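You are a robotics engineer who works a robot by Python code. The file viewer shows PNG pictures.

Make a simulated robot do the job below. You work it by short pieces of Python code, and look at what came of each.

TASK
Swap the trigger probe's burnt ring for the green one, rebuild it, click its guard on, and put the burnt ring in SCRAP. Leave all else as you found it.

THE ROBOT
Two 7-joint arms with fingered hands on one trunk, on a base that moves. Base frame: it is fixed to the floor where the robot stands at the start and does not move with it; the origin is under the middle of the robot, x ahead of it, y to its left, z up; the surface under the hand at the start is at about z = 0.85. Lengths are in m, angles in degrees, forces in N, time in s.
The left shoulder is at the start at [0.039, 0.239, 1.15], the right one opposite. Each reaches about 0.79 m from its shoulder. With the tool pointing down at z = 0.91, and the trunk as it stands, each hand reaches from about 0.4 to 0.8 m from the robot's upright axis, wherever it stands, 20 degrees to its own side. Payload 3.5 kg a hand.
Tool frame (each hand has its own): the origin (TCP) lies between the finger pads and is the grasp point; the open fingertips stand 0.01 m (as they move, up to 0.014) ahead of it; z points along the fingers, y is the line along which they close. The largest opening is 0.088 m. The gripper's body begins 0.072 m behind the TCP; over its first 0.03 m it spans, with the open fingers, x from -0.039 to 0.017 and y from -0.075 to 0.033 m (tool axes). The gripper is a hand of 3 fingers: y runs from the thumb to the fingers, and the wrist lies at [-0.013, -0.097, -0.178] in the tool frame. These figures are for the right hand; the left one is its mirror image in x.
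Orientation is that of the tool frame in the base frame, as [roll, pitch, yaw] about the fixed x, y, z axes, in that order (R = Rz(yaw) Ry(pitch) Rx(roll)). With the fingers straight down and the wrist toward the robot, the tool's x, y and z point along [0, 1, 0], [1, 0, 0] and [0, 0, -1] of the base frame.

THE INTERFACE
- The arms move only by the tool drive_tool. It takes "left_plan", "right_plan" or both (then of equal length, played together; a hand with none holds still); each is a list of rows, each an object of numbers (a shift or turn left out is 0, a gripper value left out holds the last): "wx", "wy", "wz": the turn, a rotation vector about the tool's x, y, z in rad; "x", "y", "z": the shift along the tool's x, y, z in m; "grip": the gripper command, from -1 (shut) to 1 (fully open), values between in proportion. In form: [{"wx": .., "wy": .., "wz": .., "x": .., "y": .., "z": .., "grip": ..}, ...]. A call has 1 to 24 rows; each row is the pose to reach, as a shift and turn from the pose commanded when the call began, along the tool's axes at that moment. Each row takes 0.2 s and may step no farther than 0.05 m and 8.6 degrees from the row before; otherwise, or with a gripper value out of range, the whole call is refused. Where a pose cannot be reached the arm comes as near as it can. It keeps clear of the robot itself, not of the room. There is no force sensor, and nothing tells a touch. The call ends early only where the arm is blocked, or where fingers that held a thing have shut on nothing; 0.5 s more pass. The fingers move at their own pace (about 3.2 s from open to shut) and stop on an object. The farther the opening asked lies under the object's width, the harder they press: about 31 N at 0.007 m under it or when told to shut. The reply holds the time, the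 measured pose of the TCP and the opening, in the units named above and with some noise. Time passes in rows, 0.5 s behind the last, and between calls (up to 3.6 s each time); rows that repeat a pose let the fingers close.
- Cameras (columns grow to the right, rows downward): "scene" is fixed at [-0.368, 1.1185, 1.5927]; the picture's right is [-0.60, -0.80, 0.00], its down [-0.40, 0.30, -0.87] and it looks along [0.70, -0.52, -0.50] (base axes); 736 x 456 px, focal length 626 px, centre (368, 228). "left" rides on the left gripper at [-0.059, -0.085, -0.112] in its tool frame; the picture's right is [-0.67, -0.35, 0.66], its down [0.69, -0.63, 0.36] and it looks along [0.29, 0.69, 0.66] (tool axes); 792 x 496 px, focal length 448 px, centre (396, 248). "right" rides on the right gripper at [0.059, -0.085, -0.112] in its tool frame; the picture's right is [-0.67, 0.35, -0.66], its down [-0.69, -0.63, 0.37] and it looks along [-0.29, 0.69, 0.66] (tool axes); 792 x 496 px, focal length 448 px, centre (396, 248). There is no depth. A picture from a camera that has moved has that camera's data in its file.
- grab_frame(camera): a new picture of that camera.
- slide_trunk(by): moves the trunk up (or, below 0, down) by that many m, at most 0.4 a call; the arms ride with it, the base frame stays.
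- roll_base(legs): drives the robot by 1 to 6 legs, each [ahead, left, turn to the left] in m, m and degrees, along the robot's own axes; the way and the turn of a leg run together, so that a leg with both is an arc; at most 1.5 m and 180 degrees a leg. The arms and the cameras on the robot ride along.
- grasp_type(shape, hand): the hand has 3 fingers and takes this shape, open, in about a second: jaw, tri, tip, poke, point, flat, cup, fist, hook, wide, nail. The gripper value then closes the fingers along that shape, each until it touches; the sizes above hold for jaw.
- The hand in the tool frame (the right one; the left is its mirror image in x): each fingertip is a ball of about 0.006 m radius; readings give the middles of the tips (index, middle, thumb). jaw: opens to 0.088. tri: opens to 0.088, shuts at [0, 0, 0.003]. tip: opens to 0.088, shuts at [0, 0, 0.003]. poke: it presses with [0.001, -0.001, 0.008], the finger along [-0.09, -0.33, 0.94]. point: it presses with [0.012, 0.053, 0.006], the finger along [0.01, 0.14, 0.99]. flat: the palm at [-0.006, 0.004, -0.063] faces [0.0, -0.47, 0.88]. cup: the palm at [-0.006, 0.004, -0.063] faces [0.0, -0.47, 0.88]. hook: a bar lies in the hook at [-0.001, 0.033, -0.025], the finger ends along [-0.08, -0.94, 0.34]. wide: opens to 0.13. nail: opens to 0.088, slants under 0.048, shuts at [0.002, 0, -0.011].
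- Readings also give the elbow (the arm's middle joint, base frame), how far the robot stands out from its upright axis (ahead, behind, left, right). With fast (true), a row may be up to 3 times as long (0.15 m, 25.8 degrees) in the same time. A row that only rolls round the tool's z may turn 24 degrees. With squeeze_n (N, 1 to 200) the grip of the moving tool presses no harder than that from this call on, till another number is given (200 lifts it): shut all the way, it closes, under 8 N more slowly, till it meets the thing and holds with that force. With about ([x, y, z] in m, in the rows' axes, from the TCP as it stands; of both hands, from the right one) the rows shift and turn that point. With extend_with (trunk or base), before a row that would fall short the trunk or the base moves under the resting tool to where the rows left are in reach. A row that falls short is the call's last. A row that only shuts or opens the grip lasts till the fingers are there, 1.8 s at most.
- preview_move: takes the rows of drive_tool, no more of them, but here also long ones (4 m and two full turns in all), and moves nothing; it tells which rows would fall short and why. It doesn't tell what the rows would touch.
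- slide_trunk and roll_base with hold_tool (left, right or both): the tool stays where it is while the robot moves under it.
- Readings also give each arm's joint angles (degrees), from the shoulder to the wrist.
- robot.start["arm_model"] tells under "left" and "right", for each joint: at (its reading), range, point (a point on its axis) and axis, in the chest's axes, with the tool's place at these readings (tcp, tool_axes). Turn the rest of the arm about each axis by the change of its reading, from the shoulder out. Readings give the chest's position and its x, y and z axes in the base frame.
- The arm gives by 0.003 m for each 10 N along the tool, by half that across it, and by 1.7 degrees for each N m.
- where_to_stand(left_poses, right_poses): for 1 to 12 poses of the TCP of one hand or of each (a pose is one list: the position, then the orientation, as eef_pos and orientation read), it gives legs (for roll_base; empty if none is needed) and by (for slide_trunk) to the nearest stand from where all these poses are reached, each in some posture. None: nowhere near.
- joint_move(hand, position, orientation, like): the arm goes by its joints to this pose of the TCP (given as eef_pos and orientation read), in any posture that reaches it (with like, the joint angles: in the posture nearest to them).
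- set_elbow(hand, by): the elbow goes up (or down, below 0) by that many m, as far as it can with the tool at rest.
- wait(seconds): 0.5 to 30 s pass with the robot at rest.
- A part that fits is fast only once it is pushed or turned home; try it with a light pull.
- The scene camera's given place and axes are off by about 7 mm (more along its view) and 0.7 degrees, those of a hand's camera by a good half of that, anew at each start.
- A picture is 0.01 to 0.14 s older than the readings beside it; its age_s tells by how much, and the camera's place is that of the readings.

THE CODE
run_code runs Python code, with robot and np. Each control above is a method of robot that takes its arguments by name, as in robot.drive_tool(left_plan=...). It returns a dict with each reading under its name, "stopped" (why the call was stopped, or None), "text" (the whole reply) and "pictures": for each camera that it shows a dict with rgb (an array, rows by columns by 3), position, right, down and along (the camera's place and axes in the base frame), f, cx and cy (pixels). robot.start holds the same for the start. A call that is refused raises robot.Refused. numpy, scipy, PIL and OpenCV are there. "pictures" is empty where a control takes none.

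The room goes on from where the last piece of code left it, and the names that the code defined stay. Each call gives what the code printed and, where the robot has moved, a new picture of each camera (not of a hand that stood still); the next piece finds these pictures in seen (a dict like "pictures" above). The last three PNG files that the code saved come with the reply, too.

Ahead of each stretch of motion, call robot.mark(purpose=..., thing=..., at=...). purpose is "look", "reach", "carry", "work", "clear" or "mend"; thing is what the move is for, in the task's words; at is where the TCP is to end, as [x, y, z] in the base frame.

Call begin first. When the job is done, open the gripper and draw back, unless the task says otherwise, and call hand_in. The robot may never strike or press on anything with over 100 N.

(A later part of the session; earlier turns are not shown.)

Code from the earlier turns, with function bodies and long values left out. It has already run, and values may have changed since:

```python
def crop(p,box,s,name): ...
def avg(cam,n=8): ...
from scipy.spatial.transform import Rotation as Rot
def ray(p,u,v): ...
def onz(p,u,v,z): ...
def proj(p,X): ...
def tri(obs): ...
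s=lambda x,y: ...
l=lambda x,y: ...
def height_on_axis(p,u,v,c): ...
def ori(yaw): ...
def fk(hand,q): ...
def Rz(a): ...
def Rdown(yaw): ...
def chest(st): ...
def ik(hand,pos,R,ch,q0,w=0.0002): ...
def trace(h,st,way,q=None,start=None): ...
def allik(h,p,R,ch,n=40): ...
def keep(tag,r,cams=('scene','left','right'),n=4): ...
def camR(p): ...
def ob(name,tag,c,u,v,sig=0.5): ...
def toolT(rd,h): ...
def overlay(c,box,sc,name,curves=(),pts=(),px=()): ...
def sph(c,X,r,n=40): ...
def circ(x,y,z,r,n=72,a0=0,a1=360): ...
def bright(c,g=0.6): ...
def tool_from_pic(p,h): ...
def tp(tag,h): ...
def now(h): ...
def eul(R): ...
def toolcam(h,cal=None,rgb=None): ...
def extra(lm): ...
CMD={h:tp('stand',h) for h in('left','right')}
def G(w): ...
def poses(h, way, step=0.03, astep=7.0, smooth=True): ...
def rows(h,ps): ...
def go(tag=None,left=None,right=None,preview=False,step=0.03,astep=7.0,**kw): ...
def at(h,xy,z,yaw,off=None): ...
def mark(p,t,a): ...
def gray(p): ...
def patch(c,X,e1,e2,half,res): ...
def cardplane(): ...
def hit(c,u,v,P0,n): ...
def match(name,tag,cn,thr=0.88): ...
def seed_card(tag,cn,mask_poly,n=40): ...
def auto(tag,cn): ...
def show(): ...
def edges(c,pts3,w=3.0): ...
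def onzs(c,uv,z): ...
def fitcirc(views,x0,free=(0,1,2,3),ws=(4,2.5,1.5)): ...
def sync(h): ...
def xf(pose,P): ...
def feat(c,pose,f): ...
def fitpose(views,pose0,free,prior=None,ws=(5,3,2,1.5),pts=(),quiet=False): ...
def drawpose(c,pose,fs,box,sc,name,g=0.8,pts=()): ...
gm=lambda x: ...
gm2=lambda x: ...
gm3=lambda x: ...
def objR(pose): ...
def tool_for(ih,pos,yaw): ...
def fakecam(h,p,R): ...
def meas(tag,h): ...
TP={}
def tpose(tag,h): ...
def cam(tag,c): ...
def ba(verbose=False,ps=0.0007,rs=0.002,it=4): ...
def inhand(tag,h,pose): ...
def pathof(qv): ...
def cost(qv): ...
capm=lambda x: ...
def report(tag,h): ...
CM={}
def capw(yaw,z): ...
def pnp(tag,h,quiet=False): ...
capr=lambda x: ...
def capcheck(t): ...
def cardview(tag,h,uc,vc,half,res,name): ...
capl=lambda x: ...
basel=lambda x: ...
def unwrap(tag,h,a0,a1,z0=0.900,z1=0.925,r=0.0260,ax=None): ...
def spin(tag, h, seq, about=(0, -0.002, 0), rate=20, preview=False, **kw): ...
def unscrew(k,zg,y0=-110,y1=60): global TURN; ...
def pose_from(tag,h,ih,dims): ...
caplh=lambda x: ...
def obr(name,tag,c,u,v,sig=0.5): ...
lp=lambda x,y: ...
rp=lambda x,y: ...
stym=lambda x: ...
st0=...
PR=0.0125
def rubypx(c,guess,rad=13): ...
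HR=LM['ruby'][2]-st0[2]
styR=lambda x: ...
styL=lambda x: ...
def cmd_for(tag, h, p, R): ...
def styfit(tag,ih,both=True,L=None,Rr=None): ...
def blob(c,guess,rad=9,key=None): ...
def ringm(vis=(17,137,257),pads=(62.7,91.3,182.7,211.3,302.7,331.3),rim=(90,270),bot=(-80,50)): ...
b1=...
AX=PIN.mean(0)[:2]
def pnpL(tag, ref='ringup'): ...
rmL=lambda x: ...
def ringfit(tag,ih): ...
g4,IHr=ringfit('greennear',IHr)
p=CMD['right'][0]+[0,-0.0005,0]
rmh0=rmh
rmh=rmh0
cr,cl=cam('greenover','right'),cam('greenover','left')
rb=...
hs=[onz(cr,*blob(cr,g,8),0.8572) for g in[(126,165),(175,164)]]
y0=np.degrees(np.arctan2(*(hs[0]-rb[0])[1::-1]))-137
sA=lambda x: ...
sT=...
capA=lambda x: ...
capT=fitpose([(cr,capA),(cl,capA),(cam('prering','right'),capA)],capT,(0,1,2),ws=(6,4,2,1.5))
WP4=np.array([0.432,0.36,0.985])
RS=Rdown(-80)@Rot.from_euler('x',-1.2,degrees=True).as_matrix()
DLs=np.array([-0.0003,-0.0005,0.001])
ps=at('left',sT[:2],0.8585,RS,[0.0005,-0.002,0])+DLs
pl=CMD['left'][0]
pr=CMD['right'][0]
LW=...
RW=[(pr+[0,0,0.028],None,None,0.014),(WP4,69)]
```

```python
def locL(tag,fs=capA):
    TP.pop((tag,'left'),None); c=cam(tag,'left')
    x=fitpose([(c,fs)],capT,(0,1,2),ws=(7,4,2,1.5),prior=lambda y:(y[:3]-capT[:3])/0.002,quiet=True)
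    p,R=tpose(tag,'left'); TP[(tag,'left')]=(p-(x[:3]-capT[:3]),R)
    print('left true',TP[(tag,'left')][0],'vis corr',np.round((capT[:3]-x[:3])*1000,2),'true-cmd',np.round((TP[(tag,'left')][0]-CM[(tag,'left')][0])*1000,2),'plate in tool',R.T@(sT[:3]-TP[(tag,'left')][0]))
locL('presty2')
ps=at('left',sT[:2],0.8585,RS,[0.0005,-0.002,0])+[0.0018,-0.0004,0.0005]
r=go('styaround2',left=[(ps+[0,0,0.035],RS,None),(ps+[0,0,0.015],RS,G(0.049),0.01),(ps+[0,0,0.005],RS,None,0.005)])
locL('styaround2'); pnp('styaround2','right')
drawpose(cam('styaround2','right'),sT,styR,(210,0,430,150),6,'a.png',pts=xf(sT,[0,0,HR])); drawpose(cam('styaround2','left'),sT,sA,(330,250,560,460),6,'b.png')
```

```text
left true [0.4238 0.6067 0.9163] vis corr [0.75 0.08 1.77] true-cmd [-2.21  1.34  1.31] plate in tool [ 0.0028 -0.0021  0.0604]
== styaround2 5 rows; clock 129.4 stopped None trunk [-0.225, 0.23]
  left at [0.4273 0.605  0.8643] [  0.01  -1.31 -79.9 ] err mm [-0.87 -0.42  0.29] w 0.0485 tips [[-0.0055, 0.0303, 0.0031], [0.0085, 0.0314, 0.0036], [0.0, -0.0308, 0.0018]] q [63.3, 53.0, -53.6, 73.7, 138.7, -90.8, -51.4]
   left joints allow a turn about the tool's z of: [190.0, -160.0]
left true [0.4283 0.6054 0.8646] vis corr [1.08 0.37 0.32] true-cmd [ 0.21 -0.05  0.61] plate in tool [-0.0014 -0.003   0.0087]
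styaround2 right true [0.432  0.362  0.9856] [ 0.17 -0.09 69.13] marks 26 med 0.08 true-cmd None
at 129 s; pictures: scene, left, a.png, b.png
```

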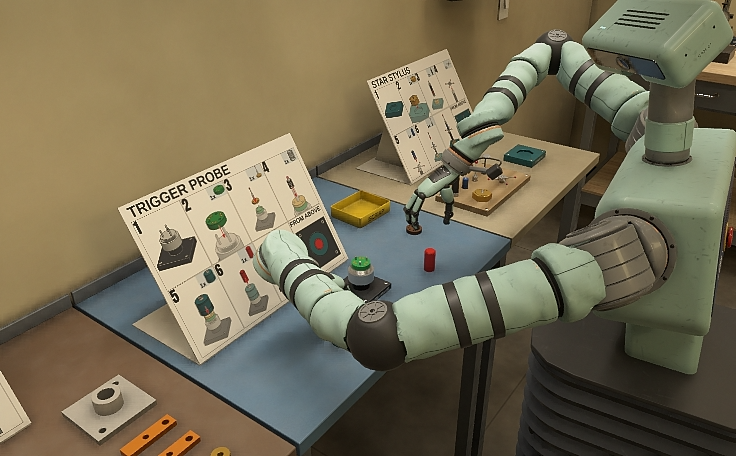

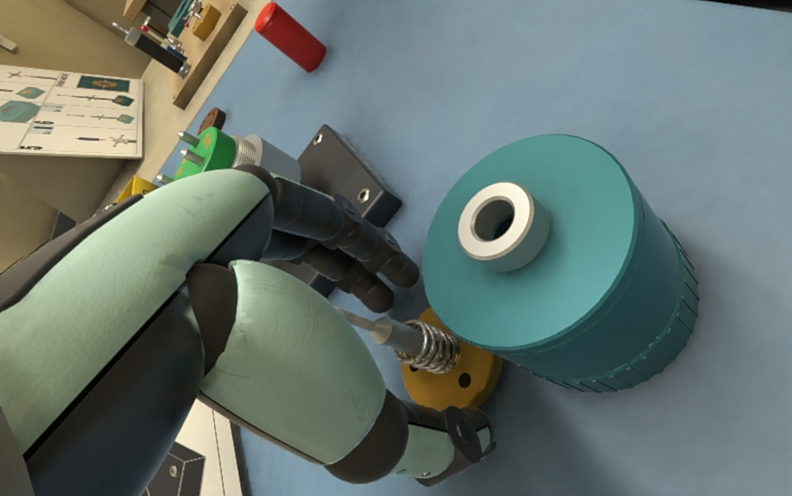

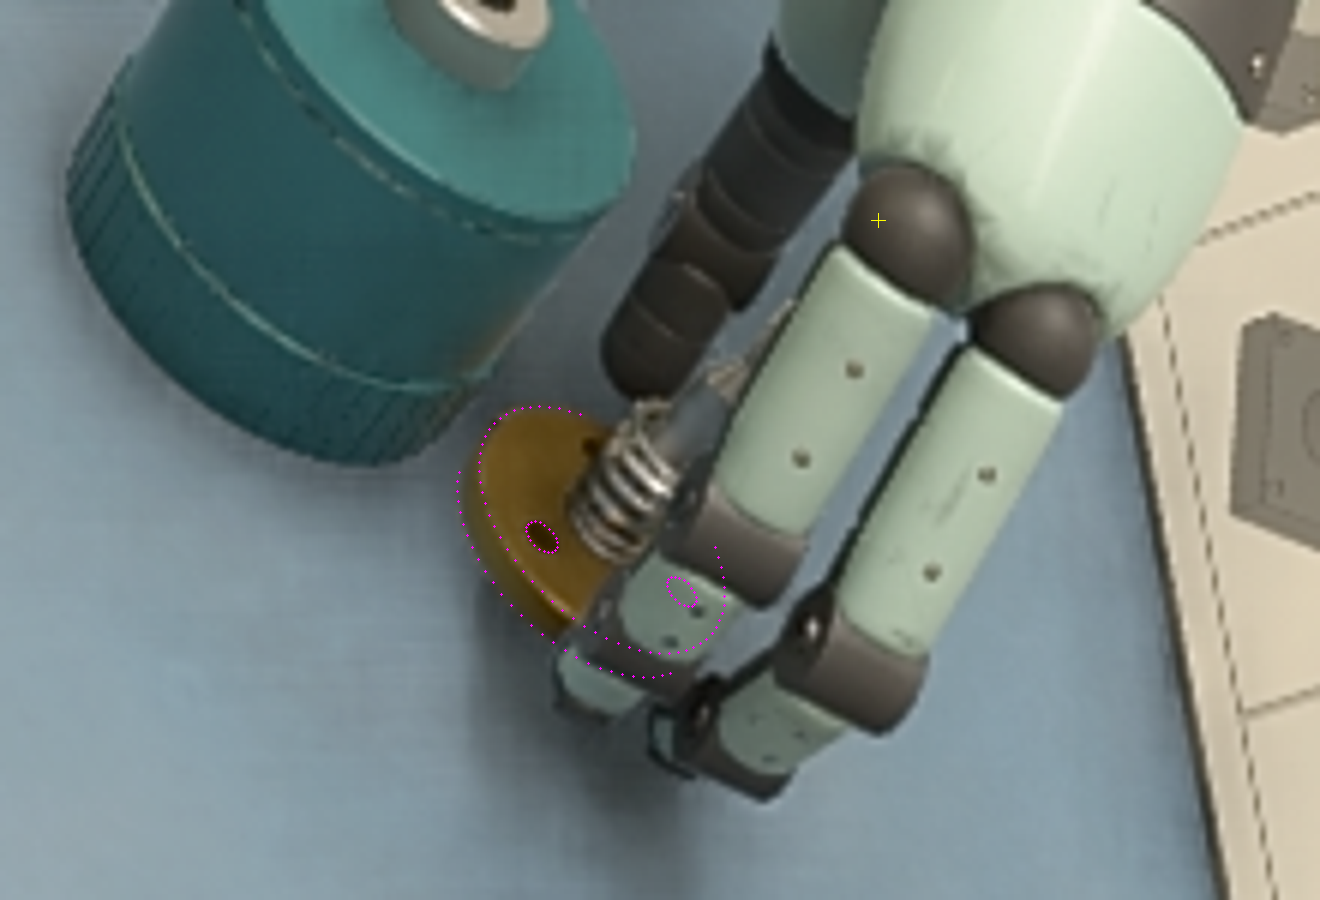

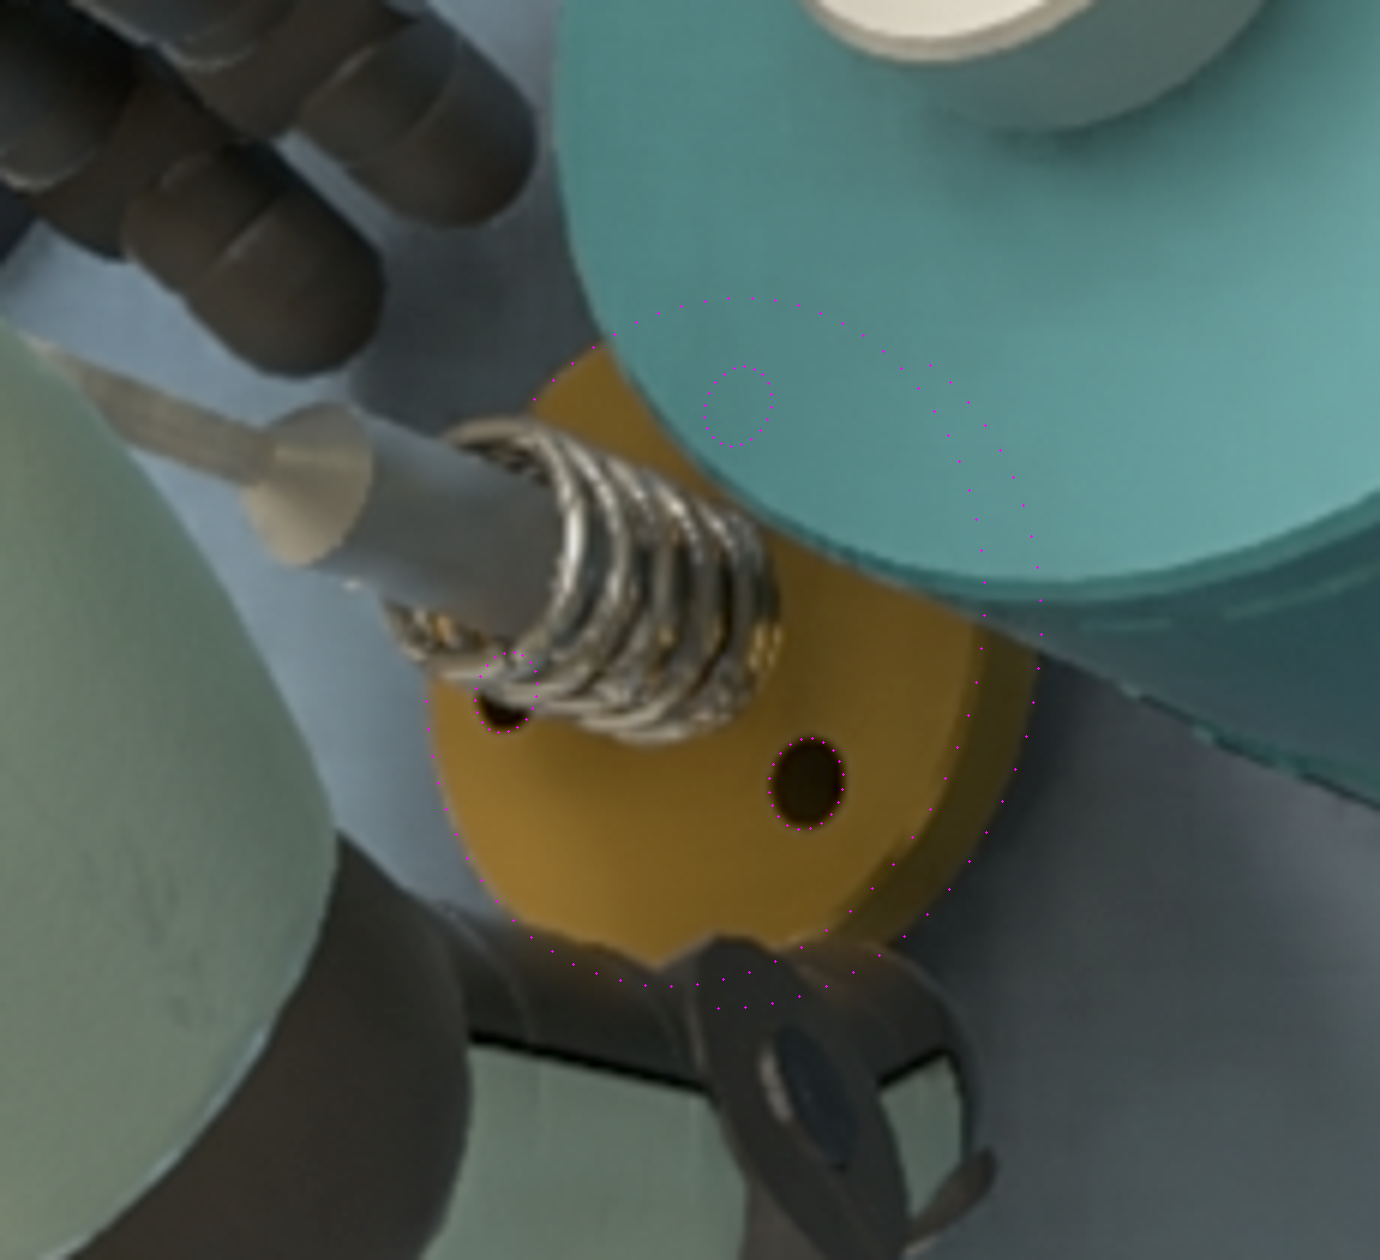

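```python
p=CMD['left'][0]+RS@np.array([-0.0015,-0.0008,0])
r=go('stytouch',left=[(p-[0,0,0.003],RS,None),(p-[0,0,0.0068],RS,None,0.002)])
locL('stytouch'); pnp('stytouch','right')
drawpose(cam('stytouch','right'),sT,styR,(210,0,430,150),6,'a.png',pts=xf(sT,[0,0,HR])); drawpose(cam('stytouch','left'),sT,sA,(330,250,560,460),6,'b.png',pts=xf(sT,[[0,0,0.0335],[0,0,0.045]]))
```

```text
== stytouch 3 rows; clock 130.3 stopped None trunk [-0.225, 0.23]
  left at [0.4263 0.6045 0.8597] [  0.06  -1.2  -79.87] err mm [-0.23 -1.41  2.51] w 0.0486 tips [[-0.0055, 0.0303, 0.0031], [0.0085, 0.0314, 0.0036], [0.0001, -0.0321, 0.0023]] q [62.8, 52.7, -53.6, 73.7, 137.9, -90.2, -51.7]
   left joints allow a turn about the tool's z of: [190.0, -160.0]
left true [0.4266 0.6044 0.8594] vis corr [ 0.32 -0.14 -0.34] true-cmd [ 0.09 -1.56  2.17] plate in tool [ 0.0005 -0.0035  0.0034]
stytouch right true [0.4314 0.3615 0.986 ] [ 0.16 -0.12 69.14] marks 26 med 0.08 true-cmd None
at 130 s; pictures: scene, left, a.png, b.png
```

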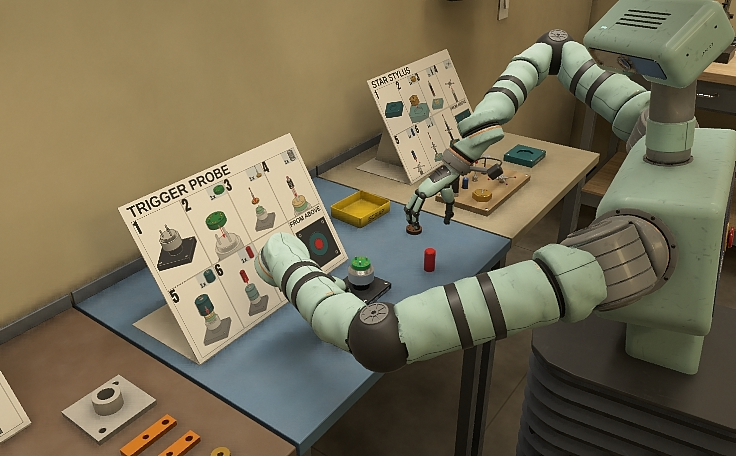

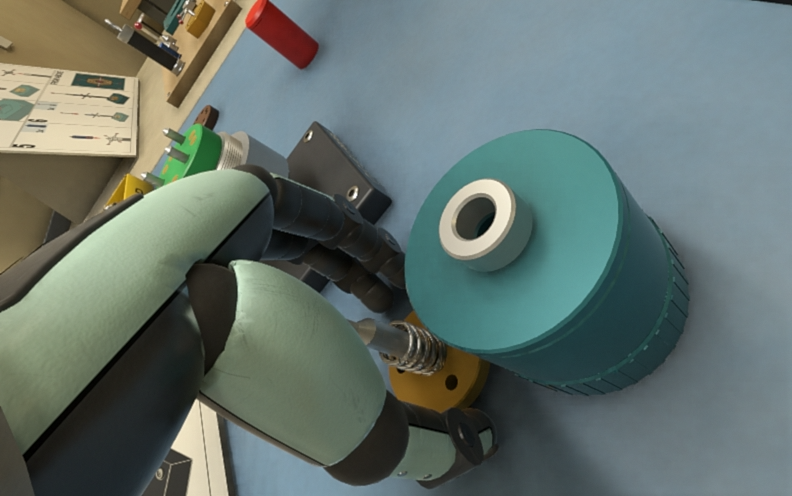

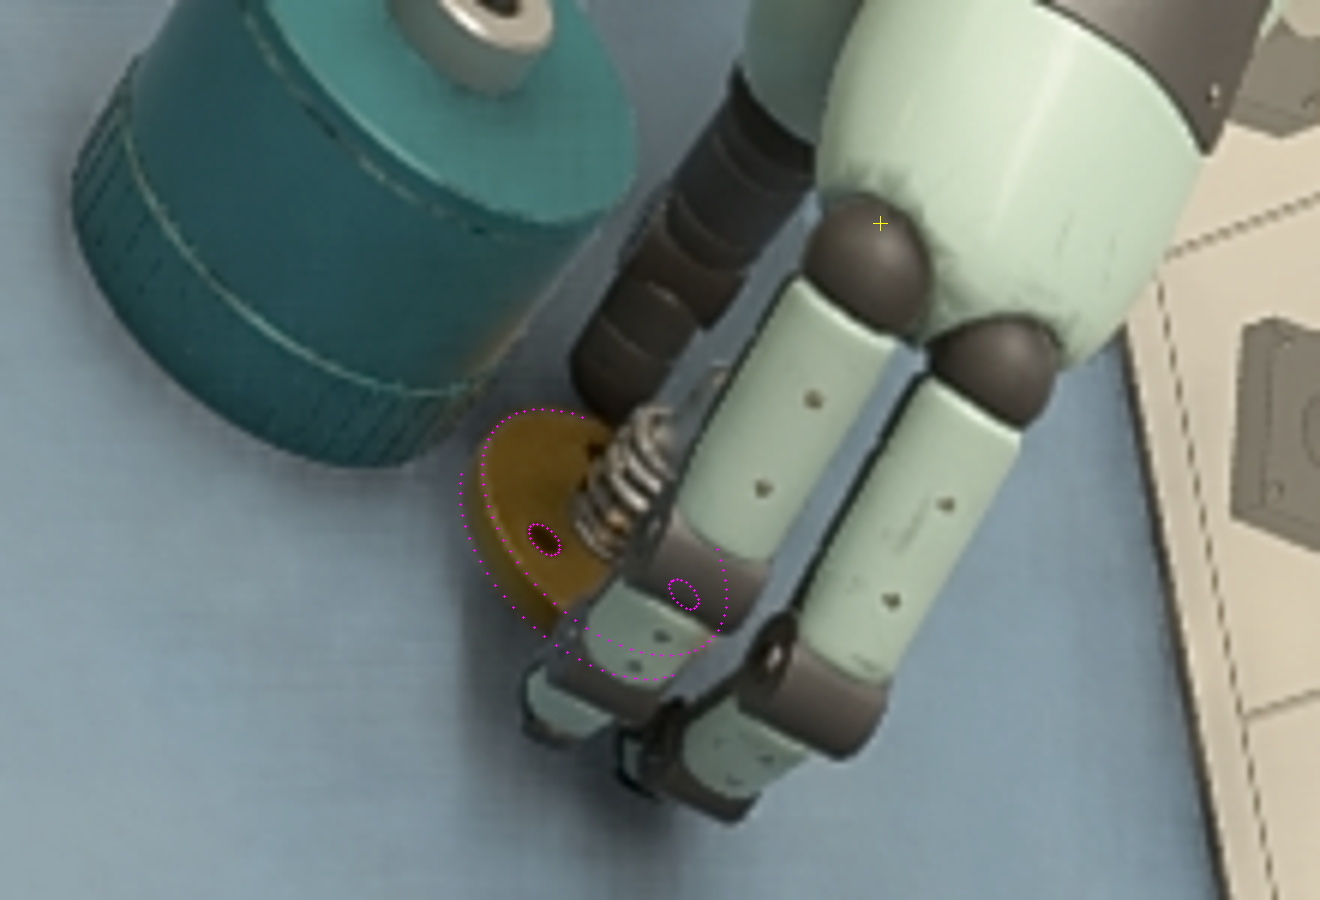

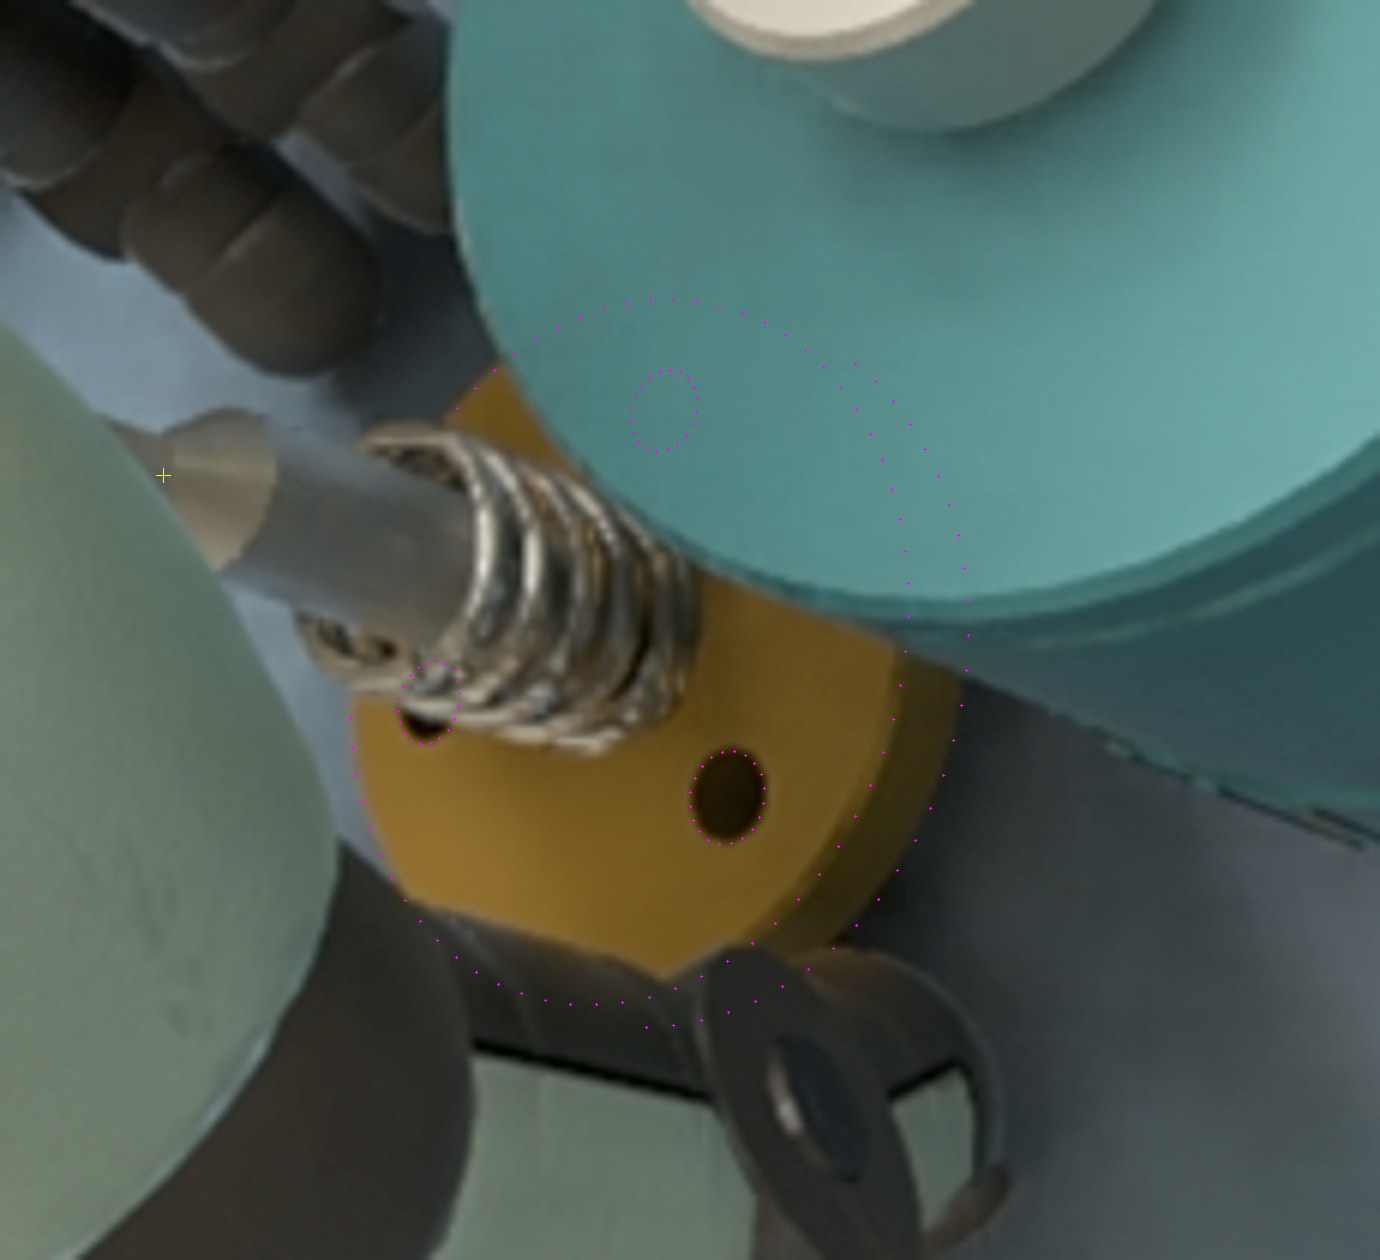

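```python
p=CMD['left'][0]-[0,0,0.001]
r=go('stygrip2',left=[(p,RS,None),(p,RS,-1)],squeeze_n=9)
locL('stygrip2'); pnp('stygrip2','right')
drawpose(cam('stygrip2','right'),sT,styR,(210,0,430,150),6,'a.png',pts=xf(sT,[0,0,HR])); drawpose(cam('stygrip2','left'),sT,sA,(330,250,560,460),6,'b.png',pts=xf(sT,[[0,0,0.0335],[0,0,0.045]]))
```

```text
== stygrip2 2 rows; clock 132.3 stopped None trunk [-0.225, 0.23]
  left at [0.4256 0.6065 0.8595] [  0.11  -0.94 -79.77] err mm [-0.86  0.58  3.32] w 0.0306 tips [[-0.005, 0.0149, 0.003], [0.0095, 0.0149, 0.003], [0.0005, -0.0295, 0.002]] q [62.9, 52.7, -53.7, 73.6, 137.8, -90.3, -51.6]
   left joints allow a turn about the tool's z of: [190.0, -160.0]
left true [0.426  0.6074 0.8607] vis corr [0.34 0.85 1.16] true-cmd [-0.52  1.43  4.48] plate in tool [ 0.0006 -0.0005  0.0048]
stygrip2 right true [0.4311 0.3619 0.9856] [ 0.14 -0.1  69.15] marks 26 med 0.07 true-cmd None
at 132 s; pictures: scene, left, a.png, b.png
```

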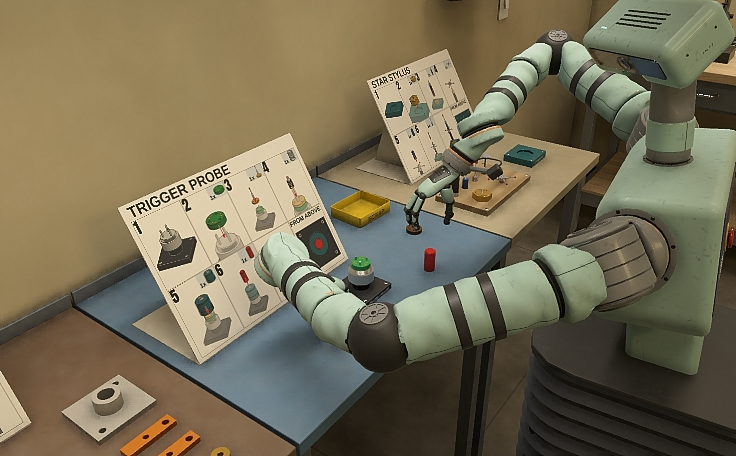

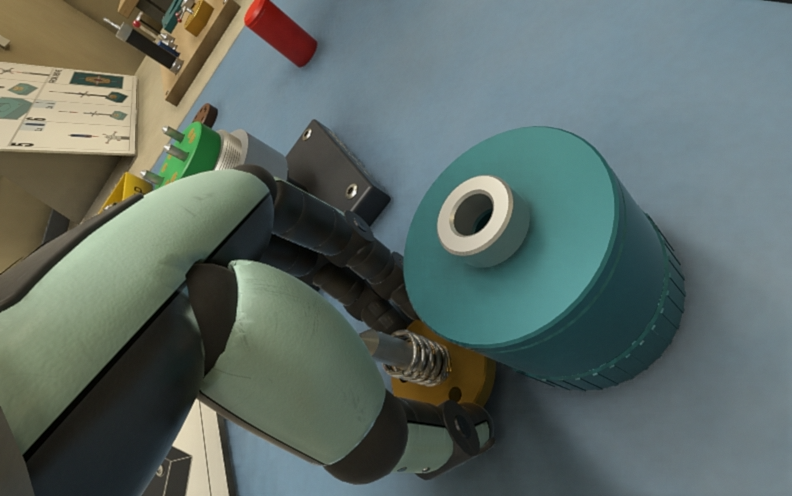

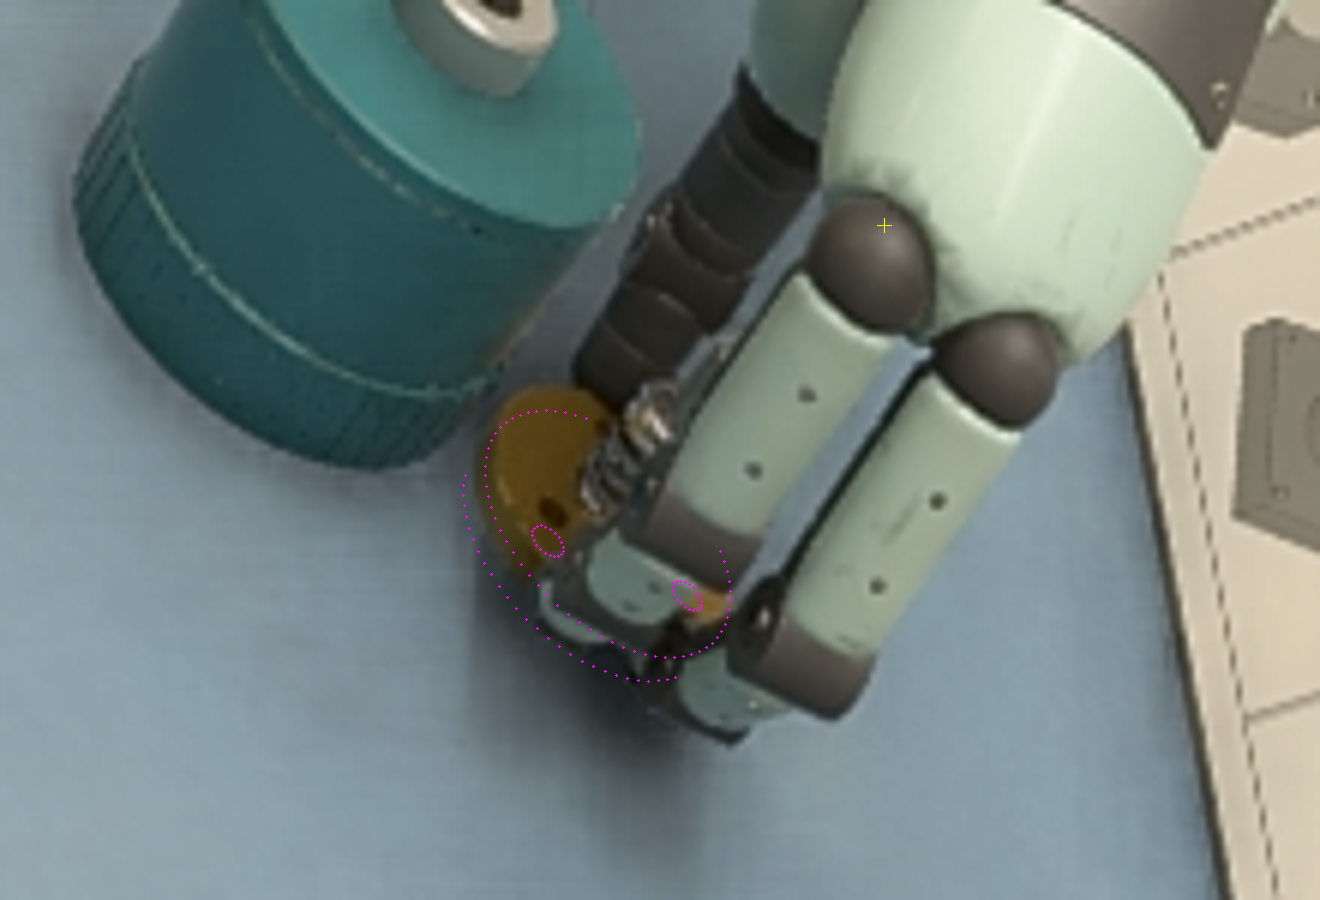

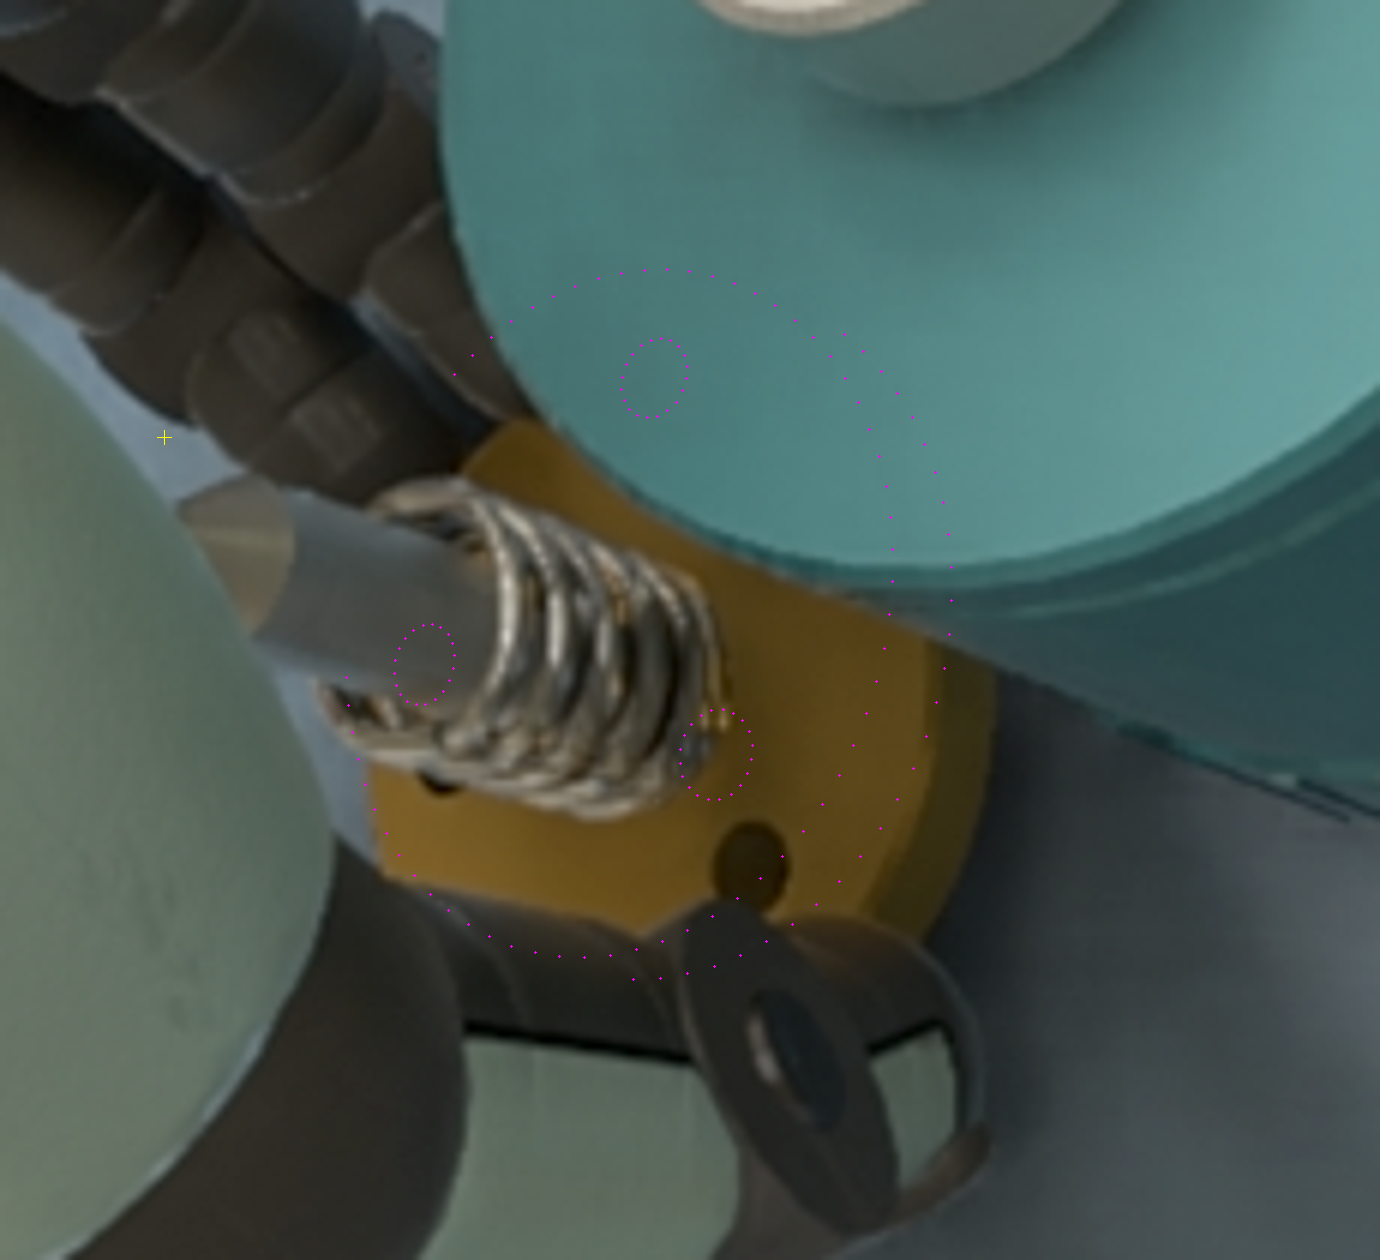

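```python
p=CMD['left'][0]
mark('carry','stylus with its spring',[*AX,0.931])
r=go('stylift2',left=[(p+[0,0,0.008],RS,None,0.003),(p+[0.016,0,0.011],RS,None,0.008)])
locL('stylift2'); pnp('stylift2','right')
P_,R_=tpose('stylift2','left'); x=sT.copy(); x[:3]=P_+R_@[0.001,-0.0067,0.0035]
sLh=lambda x:[('c',0,x[6],-25,125),('c',0,x[6],-150,-110),('c',-0.005,0.019,-20,70),('o',0.0005,PR,17,0.0023),('o',0.0005,PR,137,0.0023),('s',0.021,0.029,0.004,1),('s',0.021,0.027,0.004,-1),('c',0.031,0.004,-70,90)]
cl,cr=cam('stylift2','left'),cam('stylift2','right')
s5=fitpose([(cl,sLh)],x,range(6),ws=(7,4,2,1.5)); IHs=inhand('stylift2','left',s5); print(IHs[0])
drawpose(cr,s5,styR,(210,0,430,150),6,'a.png',pts=xf(s5,[0,0,HR])); drawpose(cl,s5,sLh,(330,270,530,440),7,'b.png')
```

```text
== stylift2 6 rows; clock 134.2 stopped None trunk [-0.225, 0.23]
  left at [0.4418 0.6054 0.8675] [  0.02  -1.37 -79.84] err mm [-0.66 -0.53  0.28] w 0.0214 tips [[-0.0057, 0.0101, 0.0029], [0.0084, 0.0135, 0.0034], [-0.0001, -0.0232, 0.0026]] q [65.1, 50.5, -53.7, 69.5, 139.0, -92.3, -51.7]
   left joints allow a turn about the tool's z of: [190.0, -160.0]
left true [0.442  0.6051 0.8665] vis corr [ 0.19 -0.29 -1.  ] true-cmd [-0.47 -0.82 -0.73] plate in tool [-0.0148 -0.0057  0.0105]
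stylift2 right true [0.4315 0.3619 0.9858] [ 0.18 -0.06 69.13] marks 25 med 0.11 true-cmd None
pose [0.4411, 0.61197, 0.8626] tilt [1.14 2.77] yaw -269.49 [0.01894, -0.00488, 0.01942, -0.01616, 0.01892, -0.02304, 0.02614, 0.00398] med 0.34 n 65 sd [0.0003 0.0003 0.0005 0.0093 0.0071 1.5522]
[ 0.0003 -0.007   0.0037]
at 134 s; pictures: scene, left, a.png, b.png
```

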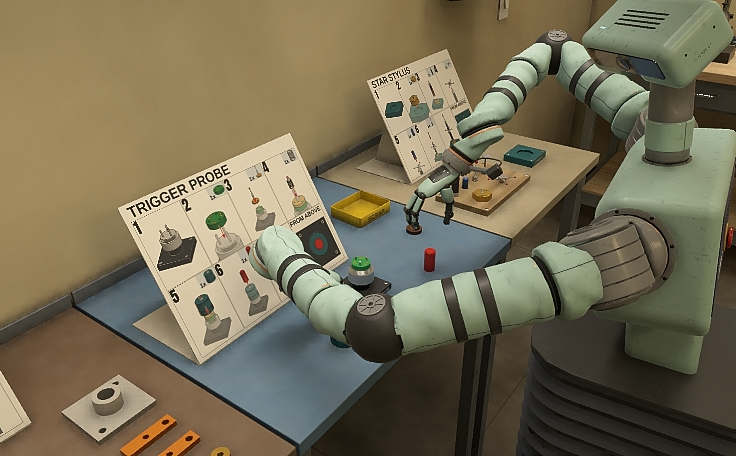

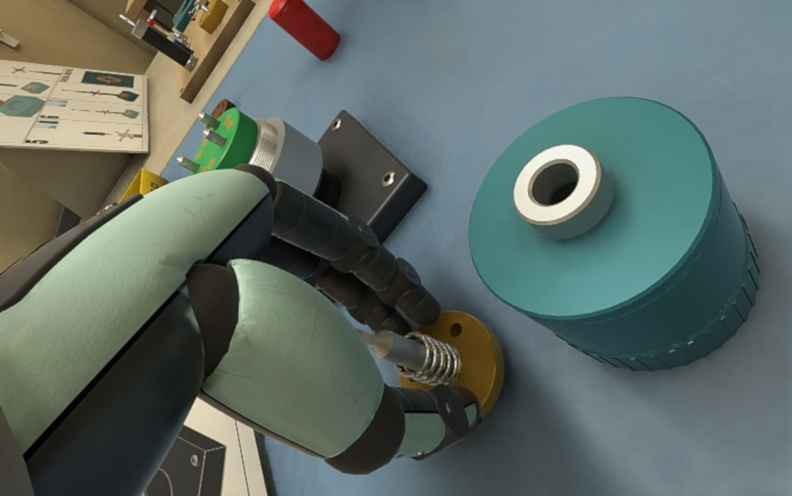

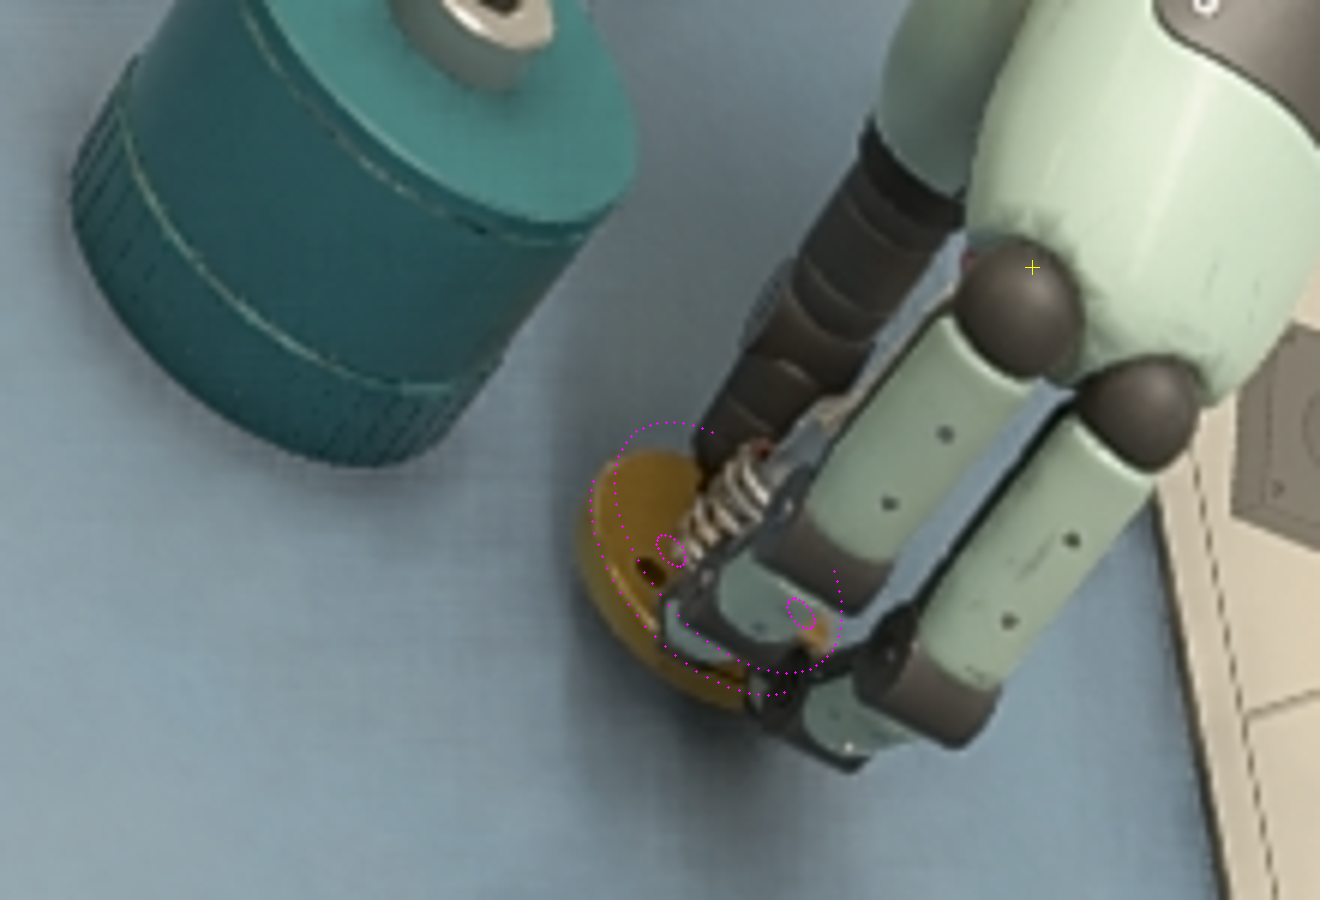

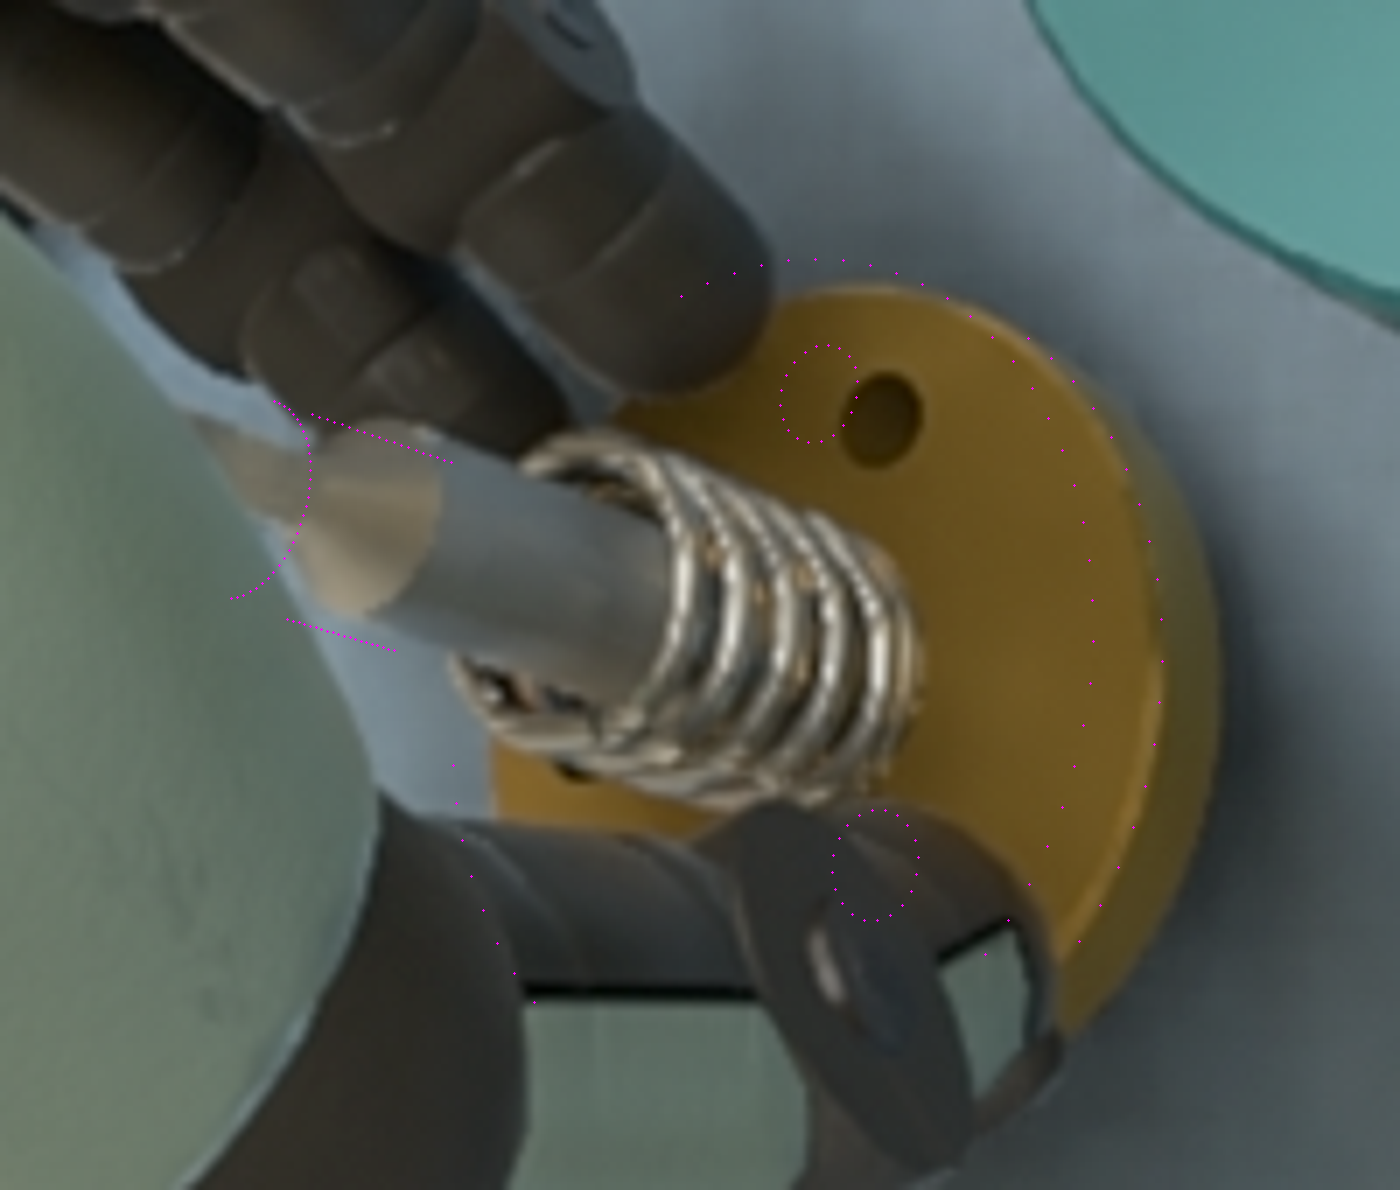

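```python
x=sT.copy(); x[:2]=[0.439,0.612]
hA=onz(cl,330+881/7,270+420/7,0.8564); cb_=onz(cl,330+360/7,270+520/7,0.8559+0.031); print(hA,cb_)
x[:2]=cb_[:2]
sT2=fitpose([(cl,sLh),(cr,styR)],x,(0,1,5),ws=(7,4,2,1.5))
p=CMD['left'][0]; RS=Rdown(-75)
ps=at('left',sT2[:2],0.884,RS,[0,0,0])+[0.0005,0.0005,0]
mark('mend','stylus with its spring',ps)
r=go('styopen3',left=[(p,None,G(0.04)),(ps,RS,G(0.06),0.009)])
r=robot.grasp_type(shape='tip',hand='left'); keep('stytip',r); report('stytip','left')
locL('stytip'); pnp('stytip','right')
cl,cr=cam('stytip','left'),cam('stytip','right')
drawpose(cr,sT2,styR,(210,0,430,150),6,'a.png',pts=xf(sT2,[0,0,HR])); drawpose(cl,sT2,sA,(330,250,560,460),6,'b.png')
```

```text
[0.4337 0.6015 0.8564] [0.4422 0.6107 0.8869]
pose [0.4419, 0.61076, 0.85588] tilt [0. 0.] yaw -268.94 [0.01894, -0.00488, 0.01942, -0.01616, 0.01892, -0.02304, 0.02614, 0.00398] med 0.35 n 186 sd [0.0001 0.0001 0.619 ]
== styopen3 3 rows; clock 135.9 stopped None trunk [-0.225, 0.23]
  left at [0.4407 0.6124 0.8836] [  0.04  -0.24 -74.91] err mm [-1.68  1.13 -0.41] w 0.0568 tips [[-0.005, 0.0352, 0.0024], [0.0091, 0.0363, 0.0021], [0.0003, -0.0367, 0.0022]] q [66.7, 54.1, -55.6, 73.3, 138.3, -88.2, -47.4]
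   left joints allow a turn about the tool's z of: [70.0, -160.0]
  left at [0.4408 0.6123 0.8833] [  0.    -0.33 -74.92] err mm [-1.59  1.08 -0.74] w 0.0765 tips [[0.0, 0.0493, 0.0018], [0.0079, -0.0033, -0.0356], [0.0002, -0.0491, 0.0011]] q [66.7, 54.0, -55.6, 73.2, 138.4, -88.2, -47.5]
left true [0.4415 0.6127 0.8847] vis corr [0.68 0.41 1.4 ] true-cmd [-0.91  1.49  0.66] plate in tool [-0.0158  0.0006  0.0288]
stytip right true [0.4315 0.3619 0.9859] [ 0.2  -0.02 69.12] marks 25 med 0.11 true-cmd None
at 138 s; pictures: scene, left, a.png, b.png
```

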